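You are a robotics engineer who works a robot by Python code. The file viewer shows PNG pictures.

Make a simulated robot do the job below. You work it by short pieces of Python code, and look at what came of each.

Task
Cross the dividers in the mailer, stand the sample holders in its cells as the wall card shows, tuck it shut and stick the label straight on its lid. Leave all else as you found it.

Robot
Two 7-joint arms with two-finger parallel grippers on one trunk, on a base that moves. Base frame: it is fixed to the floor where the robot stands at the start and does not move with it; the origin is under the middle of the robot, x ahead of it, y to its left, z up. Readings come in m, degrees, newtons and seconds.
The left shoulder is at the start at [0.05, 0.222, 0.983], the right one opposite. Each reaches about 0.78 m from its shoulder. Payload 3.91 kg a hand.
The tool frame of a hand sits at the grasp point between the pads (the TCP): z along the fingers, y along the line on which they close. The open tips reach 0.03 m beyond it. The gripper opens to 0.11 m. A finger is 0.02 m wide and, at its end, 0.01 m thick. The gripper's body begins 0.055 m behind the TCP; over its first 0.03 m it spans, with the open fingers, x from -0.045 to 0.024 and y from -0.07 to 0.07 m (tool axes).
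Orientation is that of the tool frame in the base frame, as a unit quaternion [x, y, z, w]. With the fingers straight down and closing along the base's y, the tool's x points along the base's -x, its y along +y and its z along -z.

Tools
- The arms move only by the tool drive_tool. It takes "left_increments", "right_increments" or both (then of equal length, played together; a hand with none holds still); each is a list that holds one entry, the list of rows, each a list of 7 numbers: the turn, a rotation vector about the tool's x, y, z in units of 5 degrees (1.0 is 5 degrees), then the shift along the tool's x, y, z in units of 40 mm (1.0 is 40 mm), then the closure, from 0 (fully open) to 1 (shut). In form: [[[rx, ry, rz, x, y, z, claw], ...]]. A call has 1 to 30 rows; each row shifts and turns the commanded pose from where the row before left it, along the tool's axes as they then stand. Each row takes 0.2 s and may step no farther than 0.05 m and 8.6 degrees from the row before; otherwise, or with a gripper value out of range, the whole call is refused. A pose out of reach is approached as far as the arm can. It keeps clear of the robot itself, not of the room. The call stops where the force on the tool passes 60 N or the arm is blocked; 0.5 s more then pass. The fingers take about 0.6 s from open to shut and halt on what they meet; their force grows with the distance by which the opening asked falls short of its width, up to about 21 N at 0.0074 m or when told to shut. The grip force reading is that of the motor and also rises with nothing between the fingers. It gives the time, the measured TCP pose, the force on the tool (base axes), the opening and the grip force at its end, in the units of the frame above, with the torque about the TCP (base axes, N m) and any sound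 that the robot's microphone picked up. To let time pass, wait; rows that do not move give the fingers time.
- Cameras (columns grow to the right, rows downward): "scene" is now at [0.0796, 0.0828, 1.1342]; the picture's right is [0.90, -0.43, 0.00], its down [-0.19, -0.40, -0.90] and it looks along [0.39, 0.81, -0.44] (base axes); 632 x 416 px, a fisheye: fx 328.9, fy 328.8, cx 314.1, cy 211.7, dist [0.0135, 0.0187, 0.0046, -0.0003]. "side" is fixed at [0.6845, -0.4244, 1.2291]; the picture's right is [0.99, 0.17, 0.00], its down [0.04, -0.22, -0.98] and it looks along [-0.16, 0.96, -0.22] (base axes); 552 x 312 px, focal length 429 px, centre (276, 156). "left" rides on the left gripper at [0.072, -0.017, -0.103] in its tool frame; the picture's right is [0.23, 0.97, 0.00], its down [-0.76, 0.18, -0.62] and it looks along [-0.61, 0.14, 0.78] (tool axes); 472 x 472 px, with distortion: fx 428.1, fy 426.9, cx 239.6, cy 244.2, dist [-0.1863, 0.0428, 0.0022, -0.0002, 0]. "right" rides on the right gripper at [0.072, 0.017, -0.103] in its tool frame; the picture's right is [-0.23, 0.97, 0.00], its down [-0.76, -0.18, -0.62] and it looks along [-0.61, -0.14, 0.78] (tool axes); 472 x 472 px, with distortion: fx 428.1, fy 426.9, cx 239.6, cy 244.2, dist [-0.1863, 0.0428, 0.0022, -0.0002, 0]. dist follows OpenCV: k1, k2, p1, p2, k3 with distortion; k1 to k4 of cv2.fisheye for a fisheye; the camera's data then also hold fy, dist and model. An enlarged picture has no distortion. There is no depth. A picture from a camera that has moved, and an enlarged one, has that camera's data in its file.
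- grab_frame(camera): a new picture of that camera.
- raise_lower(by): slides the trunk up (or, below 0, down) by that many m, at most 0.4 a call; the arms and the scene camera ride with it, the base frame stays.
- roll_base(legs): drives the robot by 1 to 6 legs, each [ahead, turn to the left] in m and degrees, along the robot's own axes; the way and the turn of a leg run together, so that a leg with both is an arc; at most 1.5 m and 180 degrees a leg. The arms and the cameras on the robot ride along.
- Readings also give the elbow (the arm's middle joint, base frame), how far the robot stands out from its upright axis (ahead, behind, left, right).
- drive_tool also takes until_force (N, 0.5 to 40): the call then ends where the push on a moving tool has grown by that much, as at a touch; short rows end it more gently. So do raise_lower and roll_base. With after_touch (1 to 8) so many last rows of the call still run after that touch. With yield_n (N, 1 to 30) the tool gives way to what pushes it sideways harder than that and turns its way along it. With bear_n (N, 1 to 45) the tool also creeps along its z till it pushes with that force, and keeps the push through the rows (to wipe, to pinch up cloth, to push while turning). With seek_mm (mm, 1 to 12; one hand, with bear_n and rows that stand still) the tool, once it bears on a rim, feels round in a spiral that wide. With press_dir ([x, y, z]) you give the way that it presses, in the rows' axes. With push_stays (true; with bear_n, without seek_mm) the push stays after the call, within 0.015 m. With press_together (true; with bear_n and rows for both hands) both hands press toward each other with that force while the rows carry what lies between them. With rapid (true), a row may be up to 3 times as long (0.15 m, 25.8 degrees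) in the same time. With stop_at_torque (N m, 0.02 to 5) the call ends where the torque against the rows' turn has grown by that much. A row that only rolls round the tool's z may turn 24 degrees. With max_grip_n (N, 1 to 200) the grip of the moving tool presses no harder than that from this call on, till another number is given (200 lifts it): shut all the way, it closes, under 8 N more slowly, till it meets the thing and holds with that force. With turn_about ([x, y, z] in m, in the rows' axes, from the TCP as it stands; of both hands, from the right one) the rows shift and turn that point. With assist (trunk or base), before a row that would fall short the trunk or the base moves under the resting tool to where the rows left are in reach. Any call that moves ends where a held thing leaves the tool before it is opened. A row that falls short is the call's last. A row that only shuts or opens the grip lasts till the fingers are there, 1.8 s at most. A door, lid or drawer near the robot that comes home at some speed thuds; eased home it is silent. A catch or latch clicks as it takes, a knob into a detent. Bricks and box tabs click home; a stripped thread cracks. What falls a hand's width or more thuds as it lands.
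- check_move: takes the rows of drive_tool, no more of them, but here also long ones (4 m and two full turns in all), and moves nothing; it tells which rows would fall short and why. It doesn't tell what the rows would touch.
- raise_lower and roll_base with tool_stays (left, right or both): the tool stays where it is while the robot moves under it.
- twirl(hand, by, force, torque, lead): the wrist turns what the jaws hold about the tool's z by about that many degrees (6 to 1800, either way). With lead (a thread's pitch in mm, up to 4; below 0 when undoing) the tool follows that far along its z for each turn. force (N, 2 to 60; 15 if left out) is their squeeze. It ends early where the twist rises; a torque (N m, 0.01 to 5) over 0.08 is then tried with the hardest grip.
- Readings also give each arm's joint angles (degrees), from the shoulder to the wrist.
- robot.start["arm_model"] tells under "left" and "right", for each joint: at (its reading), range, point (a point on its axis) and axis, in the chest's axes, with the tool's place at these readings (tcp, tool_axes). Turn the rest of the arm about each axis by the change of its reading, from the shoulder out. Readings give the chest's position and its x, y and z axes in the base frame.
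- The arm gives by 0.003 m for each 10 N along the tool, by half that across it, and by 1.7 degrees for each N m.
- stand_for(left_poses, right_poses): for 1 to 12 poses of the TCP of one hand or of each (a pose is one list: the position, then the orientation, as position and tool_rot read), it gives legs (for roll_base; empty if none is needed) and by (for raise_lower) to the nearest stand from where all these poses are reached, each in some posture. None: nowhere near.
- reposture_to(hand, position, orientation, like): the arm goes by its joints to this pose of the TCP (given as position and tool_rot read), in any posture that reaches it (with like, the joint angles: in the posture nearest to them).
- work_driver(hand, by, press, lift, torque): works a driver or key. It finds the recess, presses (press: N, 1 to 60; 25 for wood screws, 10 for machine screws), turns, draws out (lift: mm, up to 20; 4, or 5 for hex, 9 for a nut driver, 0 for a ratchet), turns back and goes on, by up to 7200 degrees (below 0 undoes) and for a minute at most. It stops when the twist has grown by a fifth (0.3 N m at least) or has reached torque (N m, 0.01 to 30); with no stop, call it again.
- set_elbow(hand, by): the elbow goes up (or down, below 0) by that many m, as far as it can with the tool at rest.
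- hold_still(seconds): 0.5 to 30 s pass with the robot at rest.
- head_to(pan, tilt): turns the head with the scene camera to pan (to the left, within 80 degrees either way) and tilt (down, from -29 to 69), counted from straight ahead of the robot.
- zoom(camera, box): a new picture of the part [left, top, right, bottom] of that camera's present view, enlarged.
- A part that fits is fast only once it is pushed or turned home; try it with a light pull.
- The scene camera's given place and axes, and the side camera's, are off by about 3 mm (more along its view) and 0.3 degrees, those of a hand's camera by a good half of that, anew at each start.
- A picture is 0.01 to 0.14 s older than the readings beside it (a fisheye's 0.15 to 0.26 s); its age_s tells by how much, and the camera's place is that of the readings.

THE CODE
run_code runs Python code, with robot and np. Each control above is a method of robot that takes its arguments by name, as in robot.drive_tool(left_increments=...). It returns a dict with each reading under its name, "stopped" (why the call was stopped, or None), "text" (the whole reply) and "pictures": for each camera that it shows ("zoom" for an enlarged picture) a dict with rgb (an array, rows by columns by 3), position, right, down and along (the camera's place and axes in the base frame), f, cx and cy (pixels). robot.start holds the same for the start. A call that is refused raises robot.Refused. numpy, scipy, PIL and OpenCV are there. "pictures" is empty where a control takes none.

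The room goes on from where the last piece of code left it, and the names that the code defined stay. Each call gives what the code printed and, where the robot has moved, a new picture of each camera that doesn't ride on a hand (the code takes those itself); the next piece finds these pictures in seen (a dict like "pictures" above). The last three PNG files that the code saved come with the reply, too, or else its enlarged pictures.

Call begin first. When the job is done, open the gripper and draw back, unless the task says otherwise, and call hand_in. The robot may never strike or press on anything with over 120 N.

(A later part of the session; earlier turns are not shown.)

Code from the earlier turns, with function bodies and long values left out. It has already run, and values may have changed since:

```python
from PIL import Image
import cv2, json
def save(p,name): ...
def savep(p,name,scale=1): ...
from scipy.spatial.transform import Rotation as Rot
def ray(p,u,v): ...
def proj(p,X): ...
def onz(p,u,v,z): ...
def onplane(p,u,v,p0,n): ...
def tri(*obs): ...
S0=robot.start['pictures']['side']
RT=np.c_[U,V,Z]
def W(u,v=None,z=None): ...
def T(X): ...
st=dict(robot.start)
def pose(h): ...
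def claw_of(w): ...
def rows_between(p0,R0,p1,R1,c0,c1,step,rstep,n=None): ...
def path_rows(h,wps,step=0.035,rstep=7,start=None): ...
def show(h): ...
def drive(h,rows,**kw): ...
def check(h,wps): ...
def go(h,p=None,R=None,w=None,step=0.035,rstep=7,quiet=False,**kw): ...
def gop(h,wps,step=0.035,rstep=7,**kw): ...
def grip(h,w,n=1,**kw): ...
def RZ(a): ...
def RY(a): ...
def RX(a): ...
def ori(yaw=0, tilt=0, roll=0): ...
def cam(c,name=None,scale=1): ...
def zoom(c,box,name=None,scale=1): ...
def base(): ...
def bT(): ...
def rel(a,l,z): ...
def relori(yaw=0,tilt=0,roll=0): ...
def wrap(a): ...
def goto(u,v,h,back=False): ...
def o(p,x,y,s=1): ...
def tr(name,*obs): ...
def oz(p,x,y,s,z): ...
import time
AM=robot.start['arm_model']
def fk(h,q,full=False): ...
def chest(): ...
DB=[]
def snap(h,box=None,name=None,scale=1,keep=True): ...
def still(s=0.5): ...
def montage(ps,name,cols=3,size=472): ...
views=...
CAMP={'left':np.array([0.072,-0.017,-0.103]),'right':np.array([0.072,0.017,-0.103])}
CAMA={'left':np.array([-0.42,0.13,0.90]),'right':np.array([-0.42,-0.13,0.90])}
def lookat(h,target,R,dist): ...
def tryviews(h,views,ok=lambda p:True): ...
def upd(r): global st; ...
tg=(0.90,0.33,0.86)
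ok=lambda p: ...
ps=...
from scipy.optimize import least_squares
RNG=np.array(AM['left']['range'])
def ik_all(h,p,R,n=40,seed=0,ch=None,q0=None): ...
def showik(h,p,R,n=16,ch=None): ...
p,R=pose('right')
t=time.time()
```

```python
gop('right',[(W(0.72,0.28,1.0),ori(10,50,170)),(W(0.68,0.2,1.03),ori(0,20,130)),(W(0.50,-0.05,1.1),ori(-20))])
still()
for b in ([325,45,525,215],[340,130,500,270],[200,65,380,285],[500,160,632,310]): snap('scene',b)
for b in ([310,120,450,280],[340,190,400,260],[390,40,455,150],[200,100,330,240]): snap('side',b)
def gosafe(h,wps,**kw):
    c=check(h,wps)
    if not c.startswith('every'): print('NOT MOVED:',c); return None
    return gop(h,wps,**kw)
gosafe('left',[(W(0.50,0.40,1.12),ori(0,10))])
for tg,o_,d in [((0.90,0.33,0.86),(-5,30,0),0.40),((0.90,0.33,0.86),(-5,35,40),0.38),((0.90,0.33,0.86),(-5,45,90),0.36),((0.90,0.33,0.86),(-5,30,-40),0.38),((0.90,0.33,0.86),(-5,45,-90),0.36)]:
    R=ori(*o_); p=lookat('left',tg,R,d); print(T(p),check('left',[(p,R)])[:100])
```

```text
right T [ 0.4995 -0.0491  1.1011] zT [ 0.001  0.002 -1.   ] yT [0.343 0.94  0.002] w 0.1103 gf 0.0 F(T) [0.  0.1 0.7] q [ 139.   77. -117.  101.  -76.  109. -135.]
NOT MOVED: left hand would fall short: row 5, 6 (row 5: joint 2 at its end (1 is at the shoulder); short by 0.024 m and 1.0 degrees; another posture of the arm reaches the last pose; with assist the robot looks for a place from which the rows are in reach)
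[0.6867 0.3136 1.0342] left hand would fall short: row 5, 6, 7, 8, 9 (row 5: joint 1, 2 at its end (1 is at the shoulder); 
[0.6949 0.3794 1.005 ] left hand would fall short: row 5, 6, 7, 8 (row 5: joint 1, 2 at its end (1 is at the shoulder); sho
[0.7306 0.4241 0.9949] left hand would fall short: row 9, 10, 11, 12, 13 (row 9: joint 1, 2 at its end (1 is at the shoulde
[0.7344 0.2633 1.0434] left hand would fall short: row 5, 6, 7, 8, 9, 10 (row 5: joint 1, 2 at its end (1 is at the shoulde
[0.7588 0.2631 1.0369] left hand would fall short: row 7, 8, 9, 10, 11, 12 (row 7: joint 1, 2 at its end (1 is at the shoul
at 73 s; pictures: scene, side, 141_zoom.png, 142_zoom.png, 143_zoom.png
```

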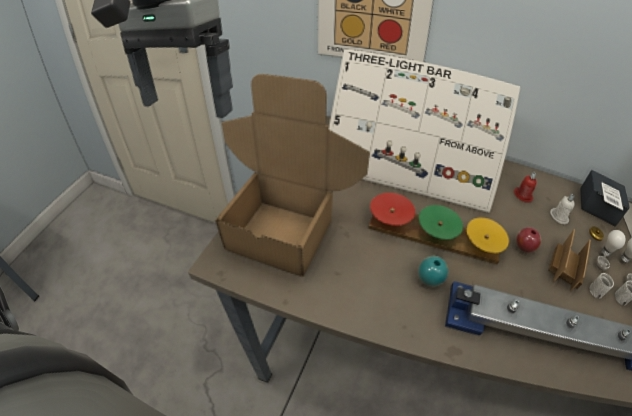

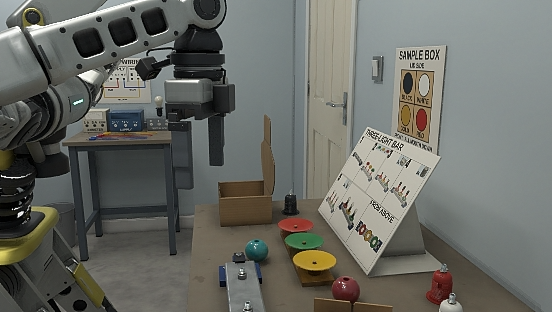

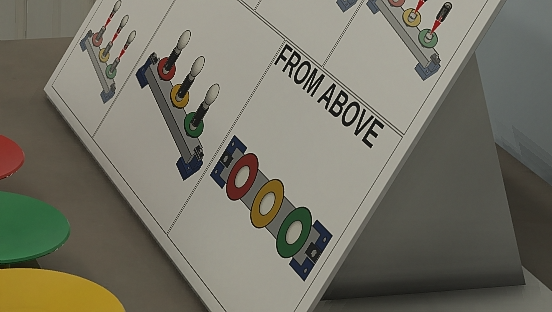

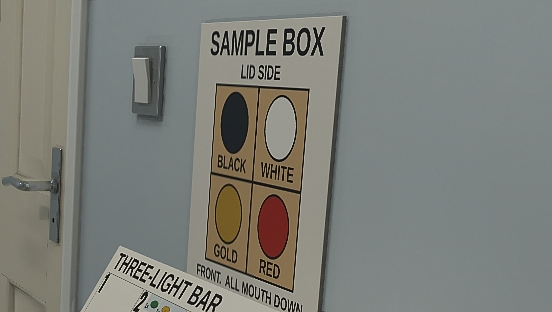

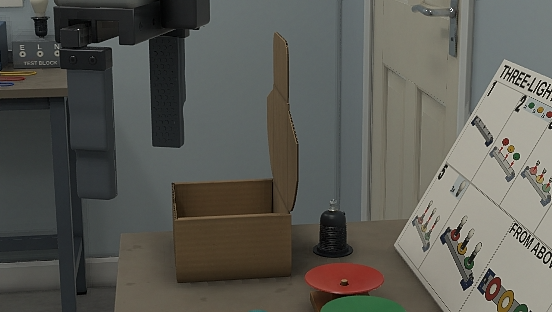

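```python
gosafe('left',[(W(0.36,0.78,1.12),ori(0,0))])
ss=showik('left',W(0.40,0.72,1.12),ori(0),30)
def simjoint(h,q1,n=8):
    q0=np.array(st[h+'_joint angles']); c,Rc=chest()
    for s in np.linspace(0,1,n):
        p,R,pts=fk(h,q0+(np.array(q1)-q0)*s,True); print('   tcp',T(c+Rc@p).round(2),'wrist',T(c+Rc@pts[5]).round(2),'elbow',T(c+Rc@pts[3]).round(2))
for q in ss:
    print(q.round()); simjoint('left',q,6)
```

```text
left T [0.3575 0.7815 1.1208] zT [-0.    -0.002 -1.   ] yT [-0.002  1.    -0.002] w 0.1101 gf 0.1 F(T) [-0.1  0.3  0.2] q [  50.  108.  -20.  120.  117. -110.   22.]
   [ 149.   82. -114.  121.  -65.  115. -139.] margin 0.0 elbow [0.1942 0.8757 1.1806]
   [163. -23. 130. 121.  30.  69. 118.] margin 0.0 elbow [0.2612 0.483  1.3989]
   [  13.  114.   11.  121.  -57.   97. -149.] margin 18.0 elbow [0.1476 0.8515 1.2619]
   [ 15. 122.   4. 121. 127. -91.  26.] margin 23.0 elbow [0.135  0.8332 1.2931]
   [ 163.  -23.  130.  121. -150.  -69.  -62.] margin 0.0 elbow [0.2612 0.483  1.3989]
   [   1.  103.   30.  121.  118. -108.   37.] margin 7.0 elbow [0.1735 0.8702 1.2126]
[ 149.   82. -114.  121.  -65.  115. -139.]
   tcp [0.36 0.78 1.12] wrist [0.36 0.78 1.31] elbow [0.1  0.87 1.2 ]
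   tcp [0.52 0.82 1.19] wrist [0.36 0.79 1.29] elbow [0.11 0.87 1.17]
   tcp [0.55 0.77 1.34] wrist [0.37 0.79 1.28] elbow [0.13 0.88 1.15]
   tcp [0.48 0.62 1.35] wrist [0.39 0.77 1.28] elbow [0.16 0.88 1.14]
   tcp [0.42 0.58 1.21] wrist [0.4  0.74 1.29] elbow [0.18 0.88 1.15]
   tcp [0.4  0.72 1.12] wrist [0.4  0.72 1.31] elbow [0.19 0.88 1.18]
[163. -23. 130. 121.  30.  69. 118.]
   tcp [0.36 0.78 1.12] wrist [0.36 0.78 1.31] elbow [0.1  0.87 1.2 ]
   tcp [0.4  0.69 1.41] wrist [0.22 0.76 1.4 ] elbow [0.2  0.88 1.14]
   tcp [0.04 0.77 1.52] wrist [0.09 0.82 1.34] elbow [0.31 0.84 1.16]
   tcp [-0.04  0.97  1.21] wrist [0.13 0.89 1.23] elbow [0.38 0.75 1.26]
   tcp [0.27 0.95 1.05] wrist [0.29 0.87 1.22] elbow [0.35 0.62 1.36]
   tcp [0.4  0.72 1.12] wrist [0.4  0.72 1.31] elbow [0.26 0.48 1.4 ]
[  13.  114.   11.  121.  -57.   97. -149.]
   tcp [0.36 0.78 1.12] wrist [0.36 0.78 1.31] elbow [0.1  0.87 1.2 ]
   tcp [0.51 0.82 1.2 ] wrist [0.36 0.77 1.31] elbow [0.11 0.86 1.22]
   tcp [0.56 0.76 1.33] wrist [0.37 0.76 1.31] elbow [0.11 0.86 1.23]
   tcp [0.52 0.63 1.34] wrist [0.38 0.75 1.31] elbow [0.12 0.86 1.24]
   tcp [0.46 0.59 1.21] wrist [0.39 0.73 1.31] elbow [0.13 0.85 1.25]
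   tcp [0.4  0.72 1.12] wrist [0.4  0.72 1.31] elbow [0.15 0.85 1.26]
[ 15. 122.   4. 121. 127. -91.  26.]
   tcp [0.36 0.78 1.12] wrist [0.36 0.78 1.31] elbow [0.1  0.87 1.2 ]
   tcp [0.36 0.77 1.12] wrist [0.36 0.77 1.31] elbow [0.1  0.86 1.22]
   tcp [0.37 0.76 1.12] wrist [0.37 0.76 1.31] elbow [0.1  0.86 1.24]
   tcp [0.38 0.75 1.12] wrist [0.38 0.75 1.31] elbow [0.11 0.85 1.26]
   tcp [0.39 0.74 1.12] wrist [0.39 0.74 1.31] elbow [0.12 0.84 1.28]
   tcp [0.4  0.72 1.12] wrist [0.4  0.72 1.31] elbow [0.13 0.83 1.29]
[ 163.  -23.  130.  121. -150.  -69.  -62.]
   tcp [0.36 0.78 1.12] wrist [0.36 0.78 1.31] elbow [0.1  0.87 1.2 ]
   tcp [0.4  0.83 1.39] wrist [0.22 0.76 1.4 ] elbow [0.2  0.88 1.14]
   tcp [0.15 0.98 1.44] wrist [0.09 0.82 1.34] elbow [0.31 0.84 1.16]
   tcp [0.2  1.06 1.16] wrist [0.13 0.89 1.23] elbow [0.38 0.75 1.26]
   tcp [0.41 0.86 1.07] wrist [0.29 0.87 1.22] elbow [0.35 0.62 1.36]
   tcp [0.4  0.72 1.12] wrist [0.4  0.72 1.31] elbow [0.26 0.48 1.4 ]
[   1.  103.   30.  121.  118. -108.   37.]
   tcp [0.36 0.78 1.12] wrist [0.36 0.78 1.31] elbow [0.1  0.87 1.2 ]
   tcp [0.37 0.77 1.12] wrist [0.37 0.77 1.31] elbow [0.12 0.87 1.21]
   tcp [0.38 0.76 1.13] wrist [0.38 0.75 1.32] elbow [0.13 0.87 1.22]
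   tcp [0.39 0.74 1.12] wrist [0.39 0.74 1.31] elbow [0.15 0.87 1.22]
   tcp [0.39 0.73 1.12] wrist [0.39 0.73 1.31] elbow [0.16 0.87 1.22]
   tcp [0.4  0.72 1.12] wrist [0.4  0.72 1.31] elbow [0.17 0.87 1.21]
at 76 s; pictures: scene, side
```

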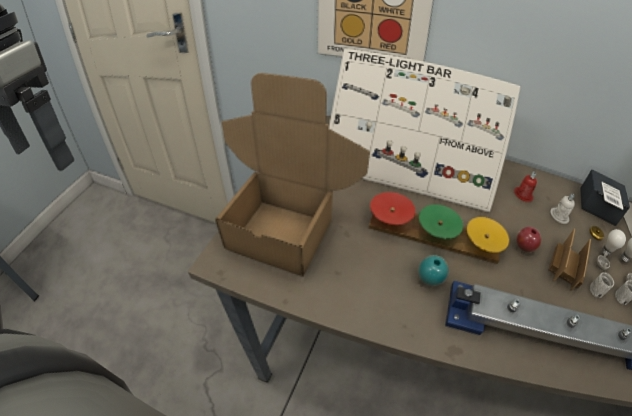

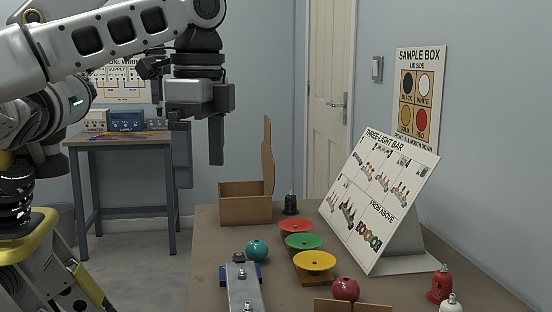

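```python
def quat(R): return Rot.from_matrix(R).as_quat().tolist()
def repost(h,p,R,like):
    r=upd(robot.reposture_to(hand=h,position=[float(x) for x in p],orientation=quat(R),like=[float(x) for x in like])); show(h); return r
pt=W(0.48,0.66,1.12)
q=ik_all('left',pt,ori(0),q0=[118,62,-97,105,107,-104,45]); print(q)
simjoint('left',q[0],7)
```

```text
[array([ 127.8784,   64.1759, -100.8372,  110.0469,  113.7233, -106.1898,   46.1128])]
   tcp [0.36 0.78 1.12] wrist [0.36 0.78 1.31] elbow [0.1  0.87 1.2 ]
   tcp [0.38 0.77 1.1 ] wrist [0.37 0.79 1.29] elbow [0.13 0.88 1.17]
   tcp [0.4  0.75 1.09] wrist [0.4  0.79 1.28] elbow [0.16 0.88 1.15]
   tcp [0.43 0.72 1.09] wrist [0.43 0.77 1.27] elbow [0.2  0.88 1.14]
   tcp [0.45 0.69 1.09] wrist [0.45 0.73 1.28] elbow [0.23 0.87 1.16]
   tcp [0.47 0.67 1.1 ] wrist [0.47 0.7  1.29] elbow [0.26 0.86 1.18]
   tcp [0.48 0.66 1.12] wrist [0.48 0.66 1.31] elbow [0.28 0.84 1.22]
at 76 s; pictures: none, as the robot has not moved
```

```python
repost('left',pt,ori(0),q[0])
gosafe('left',[(W(0.50,0.40,1.12),ori(0,10))])
tg=(0.90,0.33,0.86)
ps=tryviews('left',[(tg,(-5,30,0),0.38),(tg,(-5,35,40),0.36),(tg,(-5,40,80),0.36),(tg,(-5,30,20),0.30),(tg,(-5,30,-40),0.34),(tg,(-5,45,-90),0.34),(tg,(-5,30,-20),0.42)],lambda p:p[2]>0.95 and (p[1]<0.385 or p[2]>1.1))
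montage(ps,'a.png',4,300)
```

```text
left T [0.4794 0.6604 1.1192] zT [ 0.  0. -1.] yT [0.002 1.    0.   ] w 0.1101 gf 0.1 F(T) [-0.  -0.3  0.1] q [ 134.   63. -108.  110.  115. -104.   45.]
left T [0.5004 0.3988 1.1212] zT [ 0.174  0.004 -0.985] yT [-0.006  1.     0.003] w 0.1101 gf 0.1 F(T) [-0.4  0.4 -0.6] q [ 132.   20. -103.  103.  119.  -83.   76.]
left T [0.7032 0.3154 1.0226] zT [ 0.499 -0.05  -0.865] yT [ 0.094  0.996 -0.004] w 0.1101 gf 0.1 F(T) [-0.4  0.  -0.3] q [ 111.   -2. -113.   65.   93.  -62.   62.]
left T [0.7112 0.3745 0.9938] zT [ 0.572 -0.048 -0.819] yT [0.589 0.719 0.369] w 0.1101 gf 0.2 F(T) [ 0.3  0.5 -0.1] q [ 112.    7. -120.   78.   84.  -53.   30.]
skip [0.7324 0.4175 1.0013] -5 40 80 every row is in reach
left T [0.7685 0.3385 0.9753] zT [ 0.496 -0.042 -0.867] yT [0.376 0.911 0.171] w 0.1101 gf 0.0 F(T) [ 0.6 -0.   0.5] q [ 100.   -8. -114.   42.   94.  -59.   26.]
left T [0.759  0.2781 1.0184] zT [ 0.498 -0.049 -0.866] yT [-0.481  0.815 -0.323] w 0.1101 gf 0.0 F(T) [ 0.4 -0.1  0. ] q [ 100.  -23. -111.   19.   98.  -66.   78.]
left T [0.7709 0.2692 1.0221] zT [ 0.704 -0.067 -0.708] yT [-0.705  0.063 -0.707] w 0.1101 gf 0.1 F(T) [ 0.1  0.1 -0.5] q [ 104.  -16. -117.   42.   83.  -53.  152.]
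left T [0.6841 0.2776 1.0546] zT [ 0.498 -0.034 -0.867] yT [-0.219  0.962 -0.163] w 0.1101 gf 0.0 F(T) [-0.  -0.6 -0.8] q [ 112.   -8. -108.   60.   93.  -69.   83.]
at 95 s; pictures: scene, side, a.png
```

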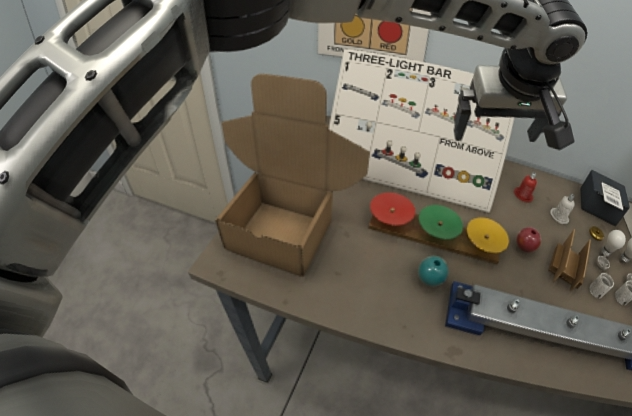

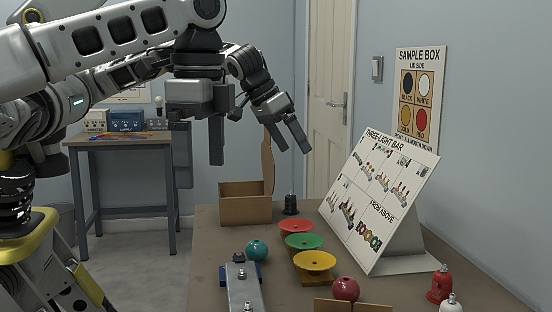

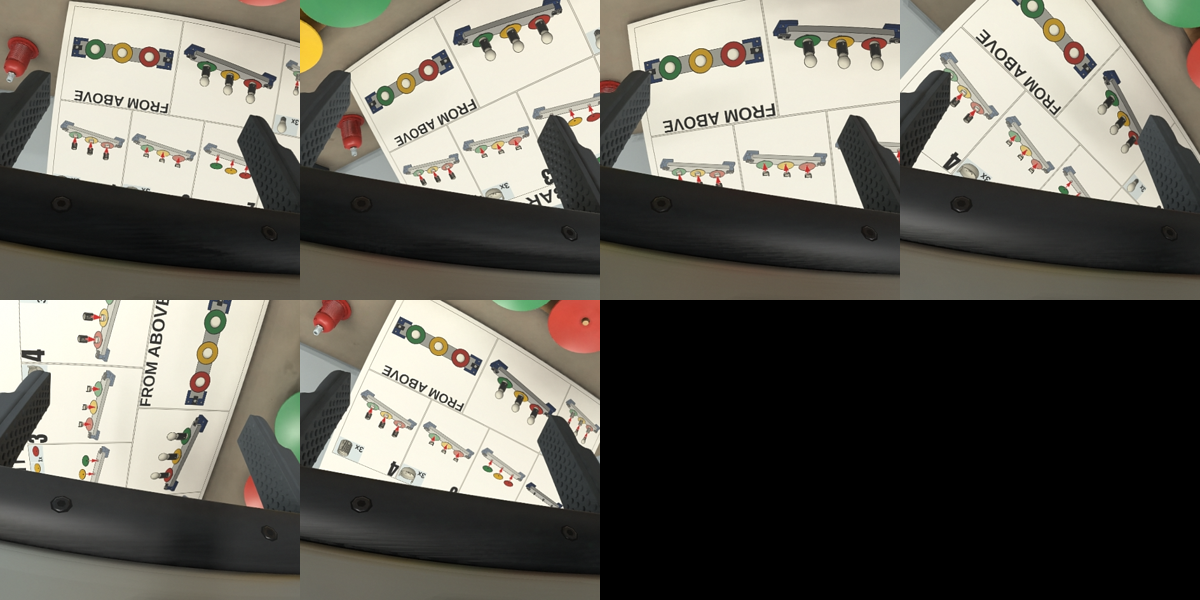

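```python
gosafe('left',[(W(0.50,0.40,1.12),ori(0,10)),(W(0.45,0.62,1.12),ori(0,0))])
still(); snap('scene',[325,45,525,215])
O=W(0.9919,0.617,1.0271); ex=W(0.9958,0.1911,1.0286)-O; ex/=np.linalg.norm(ex)
ey=W(0.8495,0.1873,0.7715)-W(0.9958,0.1911,1.0286); ey-=ex*(ey@ex); ey/=np.linalg.norm(ey)
def rectify(p,O,ex,ey,w,h,res,mask=False):
    gx,gy=np.meshgrid(np.arange(int(w/res)),np.arange(int(h/res)))
    X=O+(gx.ravel()[:,None]*ex+gy.ravel()[:,None]*ey)*res
    Rm=np.array([p['right'],p['down'],p['along']]); c=(X-p['position'])@Rm.T
    x=c[:,0]/np.maximum(c[:,2],1e-3); y=c[:,1]/np.maximum(c[:,2],1e-3); bad=(c[:,2]<0.01)
    if p.get('dist') is not None:
        d=p['dist']; r2=x*x+y*y
        if p['model']=='fisheye':
            r=np.sqrt(r2)+1e-12; th=np.arctan(r); s=th*(1+d[0]*th**2+d[1]*th**4+d[2]*th**6+d[3]*th**8)/r; x,y=x*s,y*s
        else:
            bad|=r2>1.2
            s=1+d[0]*r2+d[1]*r2*r2; x,y=x*s+2*d[2]*x*y+d[3]*(r2+2*x*x),y*s+d[2]*(r2+2*y*y)+2*d[3]*x*y
    u=(p['f']*x+p['cx']); v=(p.get('fy',p['f'])*y+p['cy']); u[bad]=-10
    u=u.reshape(gx.shape).astype(np.float32); v=v.reshape(gx.shape).astype(np.float32)
    im=cv2.remap(p['rgb'],u,v,cv2.INTER_CUBIC)
    return (im,u,v) if mask else im
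res=0.0005
RE=[rectify(p,O,ex,ey,0.43,0.30,res,True) for p in DB]
ref=RE[-1][0]; refg=cv2.cvtColor(ref,cv2.COLOR_RGB2GRAY).astype(np.float32)
cs=cv2.goodFeaturesToTrack(refg,250,0.04,18)[:,0].astype(int)
OBS=[]
hw=16;sw=14
for k,(im,um,vm) in enumerate(RE):
    g=cv2.cvtColor(im,cv2.COLOR_RGB2GRAY).astype(np.float32); ob=[]
    for j,(x,y) in enumerate(cs):
        if x<hw+sw or y<hw+sw or x>=g.shape[1]-hw-sw or y>=g.shape[0]-hw-sw: continue
        t=refg[y-hw:y+hw+1,x-hw:x+hw+1]; s=g[y-hw-sw:y+hw+sw+1,x-hw-sw:x+hw+sw+1]
        if s.min()==0: continue
        m=cv2.matchTemplate(s,t,cv2.TM_CCOEFF_NORMED); iy,ix=np.unravel_index(m.argmax(),m.shape)
        if m.max()<0.88 or min(ix,iy)==0 or max(ix,iy)==2*sw: continue
        dx=0.5*(m[iy,ix-1]-m[iy,ix+1])/(m[iy,ix-1]-2*m[iy,ix]+m[iy,ix+1]); dy=0.5*(m[iy-1,ix]-m[iy+1,ix])/(m[iy-1,ix]-2*m[iy,ix]+m[iy+1,ix])
        xx=x+ix-sw+dx; yy=y+iy-sw+dy
        ob.append((j,xx,yy,x,y))
    ob=np.array(ob)
    if len(ob)>=12:
        H,inl=cv2.findHomography(ob[:,3:5],ob[:,1:3],cv2.RANSAC,1.0); ob=ob[inl.ravel()>0]
        X=O+(ob[:,1:2]*ex+ob[:,2:3]*ey)*res; uv=proj(DB[k],X)
        OBS.append((k,ob[:,0].astype(int),uv))
        print(k,DB[k]['cam'],'zoom' if DB[k].get('dist') is None else 'raw',len(ob),'shift mm',((ob[:,1:3]-ob[:,3:5]).mean(0)*0.5).round(2))
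Image.fromarray(ref).save('a.png')
```

```text
left T [0.4522 0.6202 1.1179] zT [ 0.003 -0.007 -1.   ] yT [ 0.008  1.    -0.007] w 0.1101 gf 0.1 F(T) [-0.2  0.4 -0.3] q [ 130.   62. -100.  118.  118. -104.   55.]
4 right raw 70 shift mm [5.26 1.98]
5 right zoom 70 shift mm [5.14 1.89]
6 right raw 12 shift mm [6.64 3.9 ]
7 right zoom 20 shift mm [6.65 3.73]
8 right raw 93 shift mm [4.22 3.46]
9 right zoom 102 shift mm [4.13 3.37]
12 right raw 79 shift mm [5.8  2.15]
13 right zoom 64 shift mm [5.73 1.91]
14 right raw 85 shift mm [5.88 2.44]
15 right zoom 82 shift mm [6.04 2.3 ]
16 right raw 90 shift mm [5.16 2.61]
17 right zoom 69 shift mm [5.33 2.62]
18 right raw 105 shift mm [4.42 2.89]
19 right zoom 74 shift mm [4.47 3.01]
20 scene zoom 182 shift mm [-0.1   0.05]
21 scene zoom 77 shift mm [-0.09  0.05]
22 scene zoom 38 shift mm [-0.07  0.23]
24 side zoom 53 shift mm [-3.92 -4.38]
25 side zoom 20 shift mm [-3.79 -3.66]
27 side zoom 26 shift mm [-3.28 -5.07]
28 left raw 94 shift mm [5.53 2.86]
29 left zoom 90 shift mm [5.67 2.67]
30 left raw 87 shift mm [5.01 3.43]
31 left zoom 66 shift mm [5.23 3.42]
32 left raw 81 shift mm [4.59 4.  ]
33 left zoom 61 shift mm [4.82 4.04]
34 left raw 95 shift mm [4.32 2.4 ]
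35 left zoom 69 shift mm [4.2  2.56]
36 left raw 97 shift mm [ 5.57 -1.01]
37 left zoom 84 shift mm [ 5.45 -0.75]
38 left raw 86 shift mm [5.8  1.85]
39 left zoom 74 shift mm [5.85 1.88]
40 scene zoom 190 shift mm [-0. -0.]
at 99 s; pictures: scene, side, a.png
```

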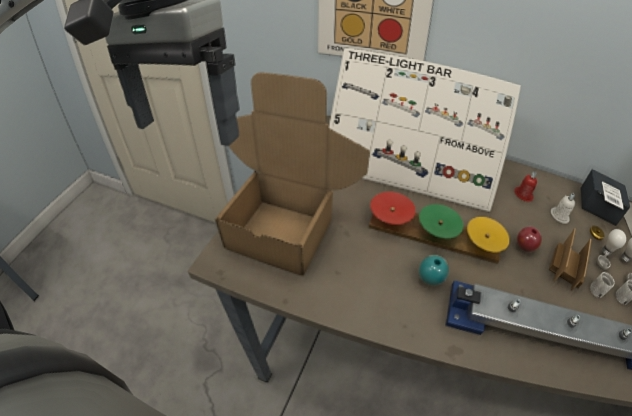

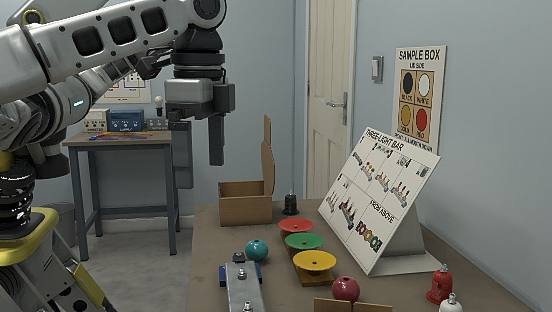

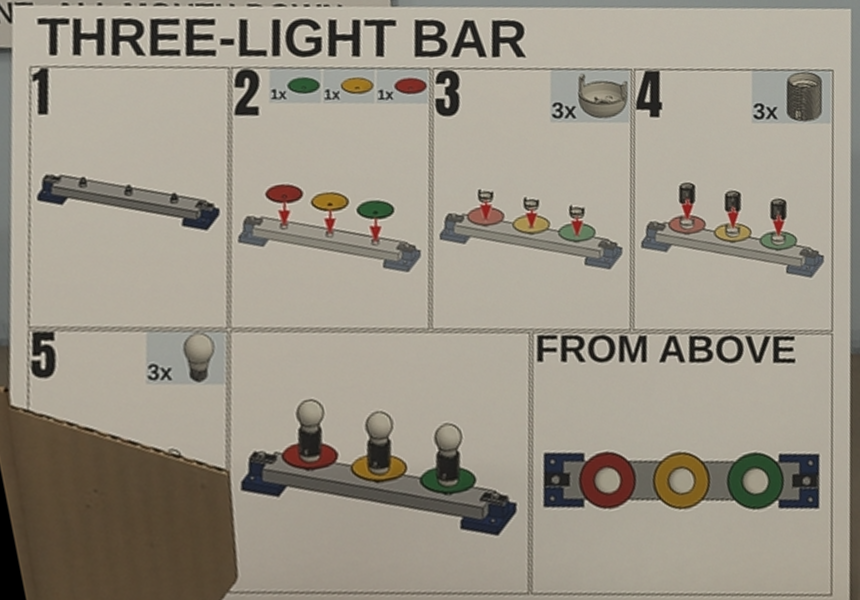

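```python
def camR(p): return np.array([p['right'],p['down'],p['along']],float).T
def orth(R):
    u,s,vt=np.linalg.svd(R); return u@vt
for k,p in enumerate(DB):
    if p['cam'] in('left','right'): p['R0']=orth(camR(p if p.get('dist') is not None else DB[k-1]))
    elif p['cam']=='side': p['R0']=orth(camR(S0))
    else: p['R0']=orth(camR(seen['scene']))
# nominal mount
MN={}
for h in('left','right'):
    L=[p for p in DB if p['cam']==h and p.get('dist') is not None]
    pos=np.array([p['tcp'][1].T@(p['position']-p['tcp'][0]) for p in L]); Rs=Rot.from_matrix([p['tcp'][1].T@p['R0'] for p in L])
    MN[h]=(pos.mean(0),Rs.mean().as_matrix())
    print(h,'mount',pos.mean(0),'sd mm',pos.std(0)*1000,'rot sd deg',np.degrees((Rs.mean().inv()*Rs).as_rotvec().std(0)))
    print('  fk-tcp sd',np.array([p['fk'][0]-p['tcp'][0] for p in L]).std(0)*1000)
nrm=np.cross(ex,ey)
use=[(k,j,uv) for k,j,uv in OBS if not (DB[k]['cam'] in('left','right') and DB[k].get('dist') is None)]
def normxy(p,uv):
    d=np.array([ray(p,*x)[1] for x in uv]); return d@p['R0']   # dirs in the camera's own frame
DIRS=[normxy(DB[k],uv) for k,j,uv in use]
CI={'left':0,'right':1,'scene':2,'side':3}
def basepose(p,src):
    if p['cam'] in MN and src!='pic':
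        tp,tR=p[src]; return tp+tR@MN[p['cam']][0],tR@MN[p['cam']][1]
    return p['position'],p['R0']
def fit(src,sp=0.0006,sr=0.12):
    nv=len(use)
    def f(x,ret=False):
        n=nrm+x[1]*ex+x[2]*ey; n/=np.linalg.norm(n); p0=O+0.2*ex+0.15*ey+x[0]*nrm
        acc=np.zeros((len(cs),3)); cnt=np.zeros(len(cs)); Xs=[]
        for i,((k,j,uv),d) in enumerate(zip(use,DIRS)):
            p=DB[k]; c=x[3+6*CI[p['cam']]:9+6*CI[p['cam']]]+x[27+6*i:33+6*i]
            pp,R=basepose(p,src); pp=pp+R@c[:3]; R=R@Rot.from_rotvec(c[3:]).as_matrix()
            dw=d@R.T; X=pp+dw*(((p0-pp)@n)/(dw@n))[:,None]; Xs.append(X); acc[j]+=X; cnt[j]+=1
        m=acc/np.maximum(cnt,1)[:,None]
        r=np.concatenate([((X-m[j])@np.c_[ex,ey]).ravel() for X,(k,j,uv) in zip(Xs,use)])
        if ret: return r
        pv=x[27:].reshape(-1,6); pc=x[3:27].reshape(4,6)
        return np.r_[r/0.0003,(pv[:,:3]/sp).ravel(),(pv[:,3:]/np.radians(sr)).ravel(),(pc[:,:3]/np.array([[.002],[.002],[.004],[.004]])).ravel(),(pc[:,3:]/np.radians([[.2],[.2],[.3],[.3]])).ravel()]
    s=least_squares(f,np.zeros(27+6*nv),x_scale=1e-3)
    x=s.x; pv=x[27:].reshape(-1,6)
    print(src,'cost',round(s.cost,1),'rms mm',f(x,True).std()*1000,'per view mm',pv[:,:3].std(0)*1000,'deg',np.degrees(pv[:,3:].std(0)))
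    for c,i in CI.items(): print('  ',c,x[3+6*i:6+6*i]*1000,np.degrees(x[6+6*i:9+6*i]))
    return x
XS={s:fit(s) for s in['pic','tcp','fk']}
```

```text
left mount [ 0.0727 -0.0169 -0.1037] sd mm [1.0573 0.4038 0.8605] rot sd deg [0.0584 0.1156 0.0443]
  fk-tcp sd [0.6118 0.6898 0.855 ]
right mount [ 0.0721  0.0161 -0.1032] sd mm [0.7773 0.4618 1.1514] rot sd deg [0.0872 0.0657 0.047 ]
  fk-tcp sd [0.9567 0.6942 0.4835]
pic cost 108.2 rms mm 0.069287983445435 per view mm [0.3279 0.2616 0.5002] deg [0.0392 0.0495 0.0331]
   left [0.7235 0.2699 2.5909] [-0.0934  0.0642  0.046 ]
   right [-0.3919  0.2488 -3.6911] [-0.0717  0.1006 -0.001 ]
   scene [ 1.7852  3.6088 -1.252 ] [0.0782 0.1073 0.0901]
   side [-0.0984  2.9054 -0.4174] [-0.1953 -0.0771  0.0046]
tcp cost 104.5 rms mm 0.06944425783025757 per view mm [0.2798 0.2595 0.3433] deg [0.0445 0.0477 0.0356]
   left [0.589  0.2554 3.4171] [-0.1085  0.0312  0.051 ]
   right [ 0.161   0.9052 -3.1927] [-0.0399  0.0887  0.0036]
   scene [2.2308 3.016  0.2354] [0.0957 0.1446 0.1037]
   side [0.2153 2.8656 1.1384] [-0.1978 -0.0441 -0.003 ]
fk cost 105.0 rms mm 0.06928027395068155 per view mm [0.1742 0.3306 0.4329] deg [0.0354 0.0407 0.0349]
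   left [0.8362 0.6554 2.7208] [-0.1371  0.0805  0.0464]
   right [ 0.5186  1.0253 -3.5754] [-0.0628  0.0944  0.031 ]
   scene [ 2.4706  2.9311 -0.2361] [0.0915 0.1243 0.1013]
   side [0.2669 2.6096 1.1281] [-0.1921 -0.0595  0.0124]
at 99 s; pictures: none, as the robot has not moved
```

```python
def avgpose(p):
    h=p['cam']; Rp=p['R0']@MN[h][1].T; pp=p['position']-Rp@MN[h][0]
    return (pp+p['tcp'][0]+p['fk'][0])/3, Rot.from_matrix([Rp,p['tcp'][1],orth(p['fk'][1])]).mean().as_matrix()
for p in DB:
    if p['cam'] in MN: p['avg']=avgpose(p)
xa=fit('avg',0.0004,0.08)
COR={c:(xa[3+6*i:6+6*i],Rot.from_rotvec(xa[6+6*i:9+6*i]).as_matrix()) for c,i in CI.items()}
def correct(p):
    q=dict(p); c=p['cam']
    if c in MN:
        q['avg']=avgpose(p); pp,R=basepose(q,'avg')
    else: pp,R=p['position'],p['R0']
    R1=R@COR[c][1]; A=R1@p['R0'].T
    q['position']=pp+R@COR[c][0]
    M=A@orth(camR(p)); q['right'],q['down'],q['along']=M.T
    return q
def snap(h,box=None,name=None,scale=1):
    raw=cam(h); p=dict(raw if box is None else zoom(h,box)); p['cam']=h; p['R0']=orth(camR(raw))
    if h in MN:
        p['tcp']=pose(h); c,Rc=chest(); pf,Rf=fk(h,st[h+'_joint angles']); p['fk']=(c+Rc@pf,Rc@Rf)
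    q=correct(p)
    if name: savep(q,name,scale)
    return q
def look(h,X,size,name=None,scale=1.5):
    """zoom about the table-frame point X; size = width of the view in m"""
    raw=cam(h); uv=proj(raw,W(X))[0]; d=np.linalg.norm(W(X)-raw['position']); s=size/d*raw['f']/2
    H_,W_=raw['rgb'].shape[:2]; sy=s*(H_/W_ if h=='side' else 1)
    b=[max(0,uv[0]-s),max(0,uv[1]-sy),min(W_,uv[0]+s),min(H_,uv[1]+sy)]
    return snap(h,b,name,scale)
def mark(p,pts,name,scale=1.5,lines=()):
    im=cv2.resize(p['rgb'],None,fx=scale,fy=scale,interpolation=cv2.INTER_CUBIC).copy()
    for a,b in lines:
        uv=(proj(p,W(np.linspace(a,b,12)))+0.5)*scale-0.5
        cv2.polylines(im,[np.round(uv*16).astype(np.int32)],False,(0,255,0),1,cv2.LINE_AA,4)
    if len(pts):
        for uv in (proj(p,W(np.array(pts)))+0.5)*scale-0.5:
            cv2.circle(im,tuple(int(round(x*16)) for x in uv),48,(0,255,255),1,cv2.LINE_AA,4)
    Image.fromarray(im).save(name)
DC=(0.755,0.015,0.80)
gosafe('right',[(W(0.62,0.10,0.99),ori(-40,10))]); still()
D1=look('right',DC,0.2,'a.png',2)
gosafe('right',[(W(0.66,-0.08,0.96),ori(0,5)@RX(0))]); 
R=RT@RX(25)@RT.T@ori(-10,0); p=lookat('right',DC,R,0.30); print(T(p))
gosafe('right',[(p,R)]); still()
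D2=look('right',DC,0.2,'b.png',2)
D3=look('scene',DC,0.2,'c.png',1.5)
```

```text
avg cost 101.2 rms mm 0.06940680162839533 per view mm [0.1698 0.1243 0.1893] deg [0.0191 0.0304 0.0241]
   left [0.7117 0.4328 2.7653] [-0.1211  0.064   0.0553]
   right [ 0.1023  0.7317 -3.7166] [-0.0611  0.0968  0.0178]
   scene [ 1.9506  3.2474 -0.8324] [0.0927 0.1277 0.1054]
   side [0.1145 2.8642 0.015 ] [-0.1925 -0.0662  0.0051]
right T [0.6199 0.0989 0.9909] zT [ 0.13  -0.119 -0.984] yT [ 0.642  0.766 -0.008] w 0.1103 gf 0.1 F(T) [-1.7 -0.5 -0.4] q [ 120.   46. -123.   96.  -81.   77.  -94.]
right T [ 0.6603 -0.0773  0.9602] zT [ 0.088  0.008 -0.996] yT [-0.001  1.     0.007] w 0.1103 gf 0.1 F(T) [-0.3 -0.9 -0.2] q [ 109.   56. -120.   66.  -75.   77. -173.]
[ 0.7058 -0.0273  0.964 ]
NOT MOVED: right hand would fall short: row 2, 3, 4 (row 2: joint 7 at its end (1 is at the shoulder); short by 0.017 m and 7.0 degrees; another posture of the arm reaches the last pose; with assist the robot looks for a place from which the rows are in reach)
at 103 s; pictures: scene, side, a.png, b.png, c.png
```

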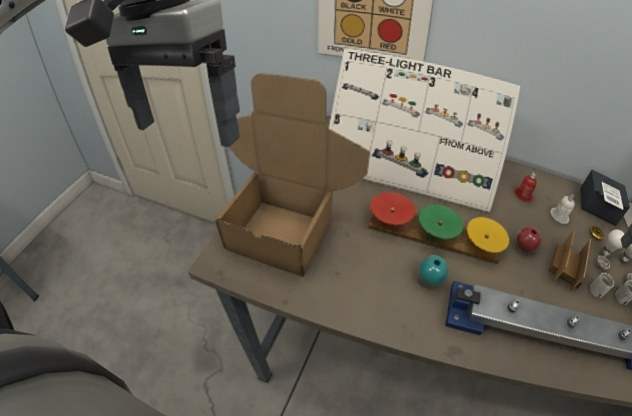

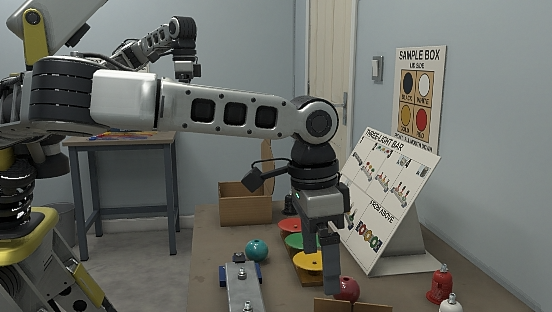

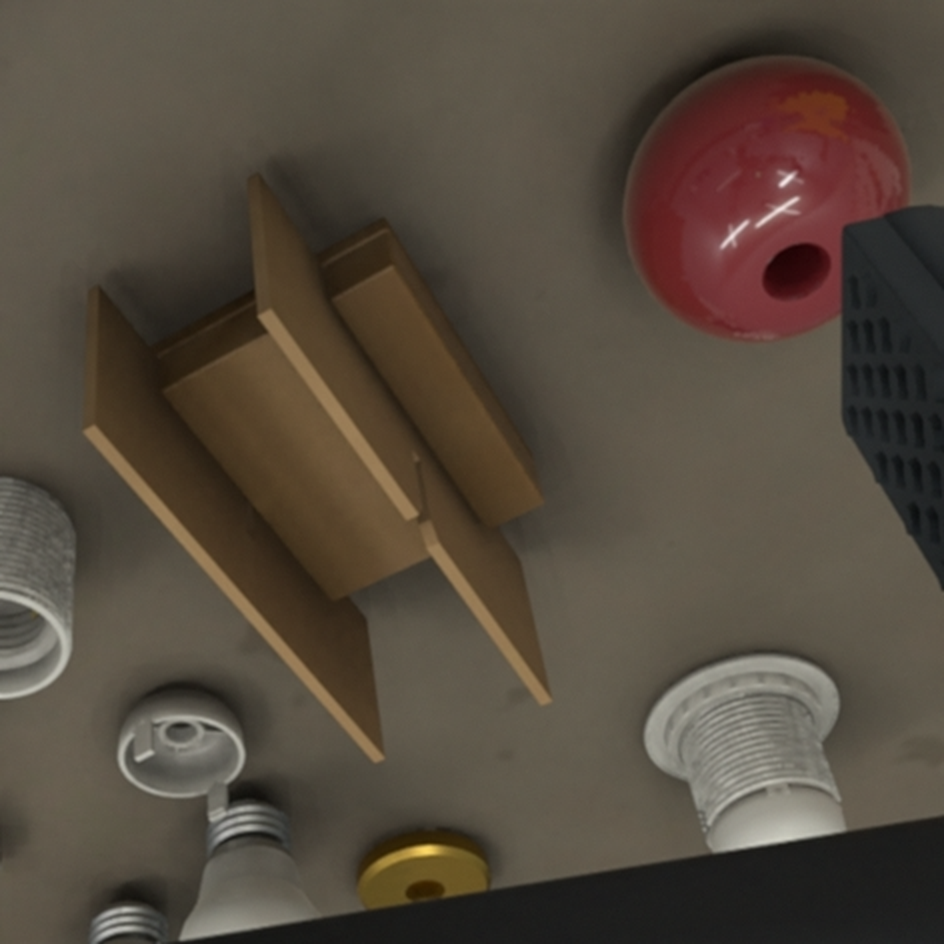

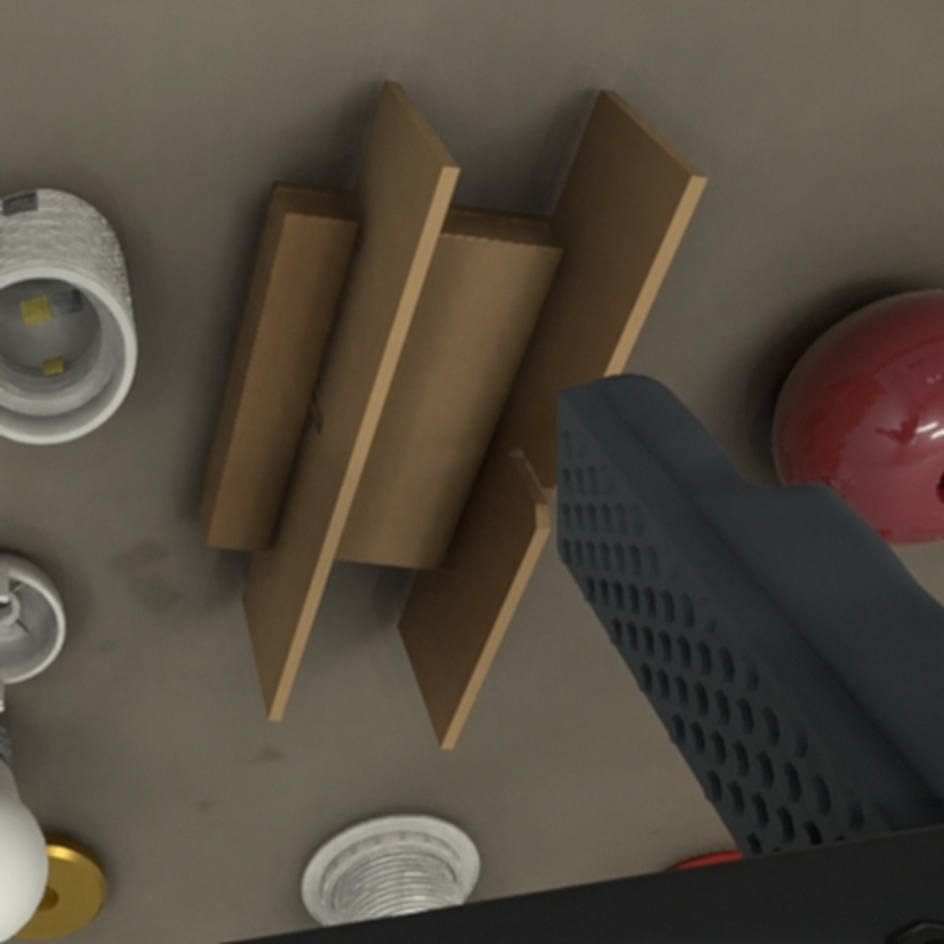

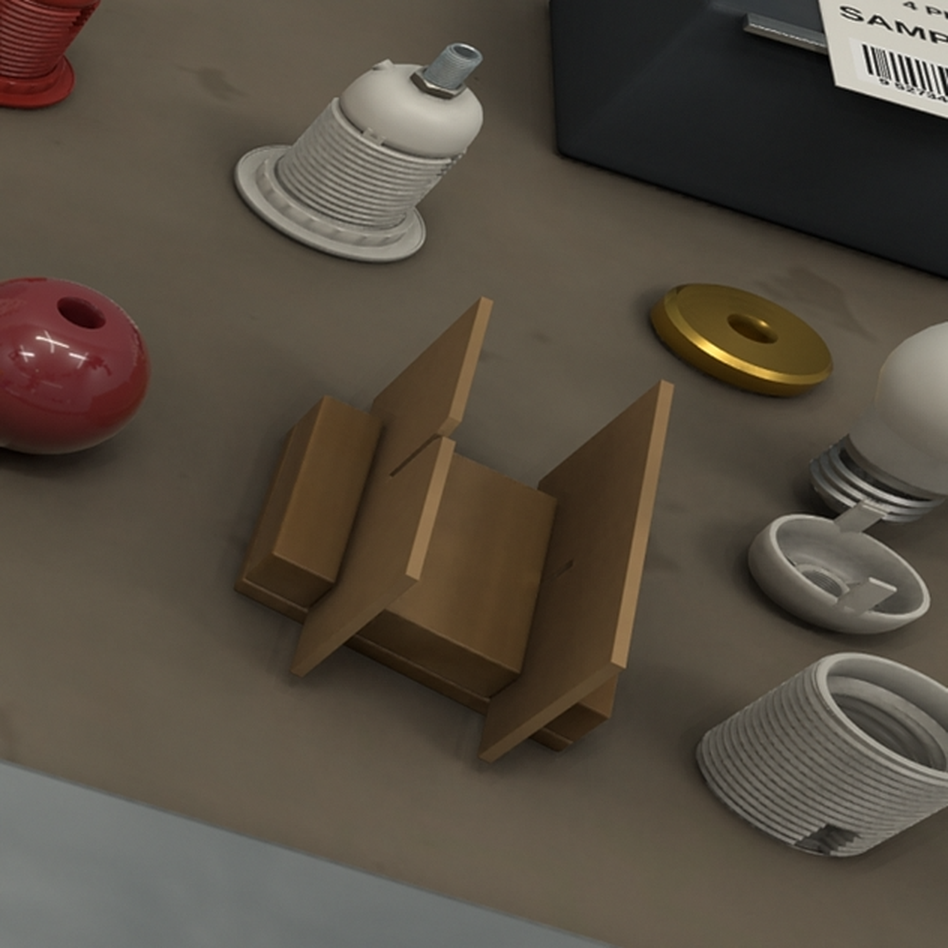

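```python
A_ft=tr('A front top',o(D1,265,314,2),o(D2,699,177,2),o(D3,413,577,1.5))
A_bt=tr('A back top',o(D1,546,702,2),o(D2,447,747,2),o(D3,487,299,1.5))
A_fb=tr('A front bot',o(D1,254,177,2),o(D2,606,91,2),o(D3,297,674,1.5))
B_ft=tr('B front top',o(D1,91,430,2),o(D2,451,168,2),o(D3,619,666,1.5))
B_bt=tr('B back top',o(D1,379,759,2),o(D2,275,720,2),o(D3,667,382,1.5))
B_fb=tr('B front bot',o(D1,95,288,2),o(D2,392,82,2),o(D3,486,759,1.5))
tr('A slot near top',o(D1,412,515,2),o(D3,447,440,1.5))
tr('A slot far top',o(D1,433,546,2),o(D3,455,420,1.5))
print('len',np.linalg.norm(A_ft-A_bt),np.linalg.norm(B_ft-B_bt))
gosafe('right',[(W(0.55,-0.02,1.06),ori(-20))])
gosafe('left',[(W(0.56,0.62,1.02),ori(0,-14))]); still()
BC=(0.606,0.61,0.83)
L3=look('left',BC,0.23,'a.png',2)
gosafe('left',[(W(0.50,0.56,0.99),ori(20,5))]); still()
L4=look('left',BC,0.23,'b.png',2)
gosafe('left',[(W(0.45,0.70,1.1),ori(0,0))]); still()
Z3=look('scene',BC,0.26,'c.png',1.5)
```

```text
A front top [0.6837 0.0357 0.8161] err mm [1.  0.4 0.7]
A back top [ 0.8079 -0.0112  0.8165] err mm [0.9 0.2 0.7]
A front bot [0.684  0.0356 0.7663] err mm [0.9 0.4 0.5]
B front top [ 0.672  -0.0068  0.8159] err mm [1.1 0.4 0.9]
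B back top [ 0.7887 -0.0508  0.8165] err mm [0.8 0.2 0.8]
B front bot [ 0.672  -0.0066  0.7667] err mm [0.7 0.3 0.4]
A slot near top [0.7449 0.0112 0.8117] err mm [0.4 0.4]
A slot far top [0.7557 0.0063 0.8105] err mm [0.2 0.2]
len 0.1327831386031178 0.12473824920692261
right T [ 0.5499 -0.0241  1.0572] zT [ 0.001 -0.004 -1.   ] yT [ 0.341  0.94  -0.004] w 0.1103 gf 0.0 F(T) [-0.1 -0.2  0.3] q [ 128.   69. -117.   96.  -77.   98. -134.]
left T [0.5601 0.62   1.02  ] zT [-0.246 -0.003 -0.969] yT [-0.001  1.    -0.003] w 0.1101 gf 0.0 F(T) [-0.5 -0.8  0.3] q [ 111.   45. -108.   88.  114.  -99.   39.]
left T [0.5016 0.5595 0.989 ] zT [ 0.078  0.029 -0.997] yT [-0.343  0.939  0.   ] w 0.1101 gf 0.1 F(T) [-0.   1.2  0.3] q [ 116.   50. -111.  120.   99.  -81.   86.]
left T [0.4487 0.7025 1.1021] zT [ 0.004 -0.011 -1.   ] yT [ 0.008  1.    -0.011] w 0.1101 gf 0.0 F(T) [0.2 0.3 0.7] q [ 130.   75. -103.  116.  111. -108.   41.]
at 111 s; pictures: scene, side, a.png, b.png, c.png
```

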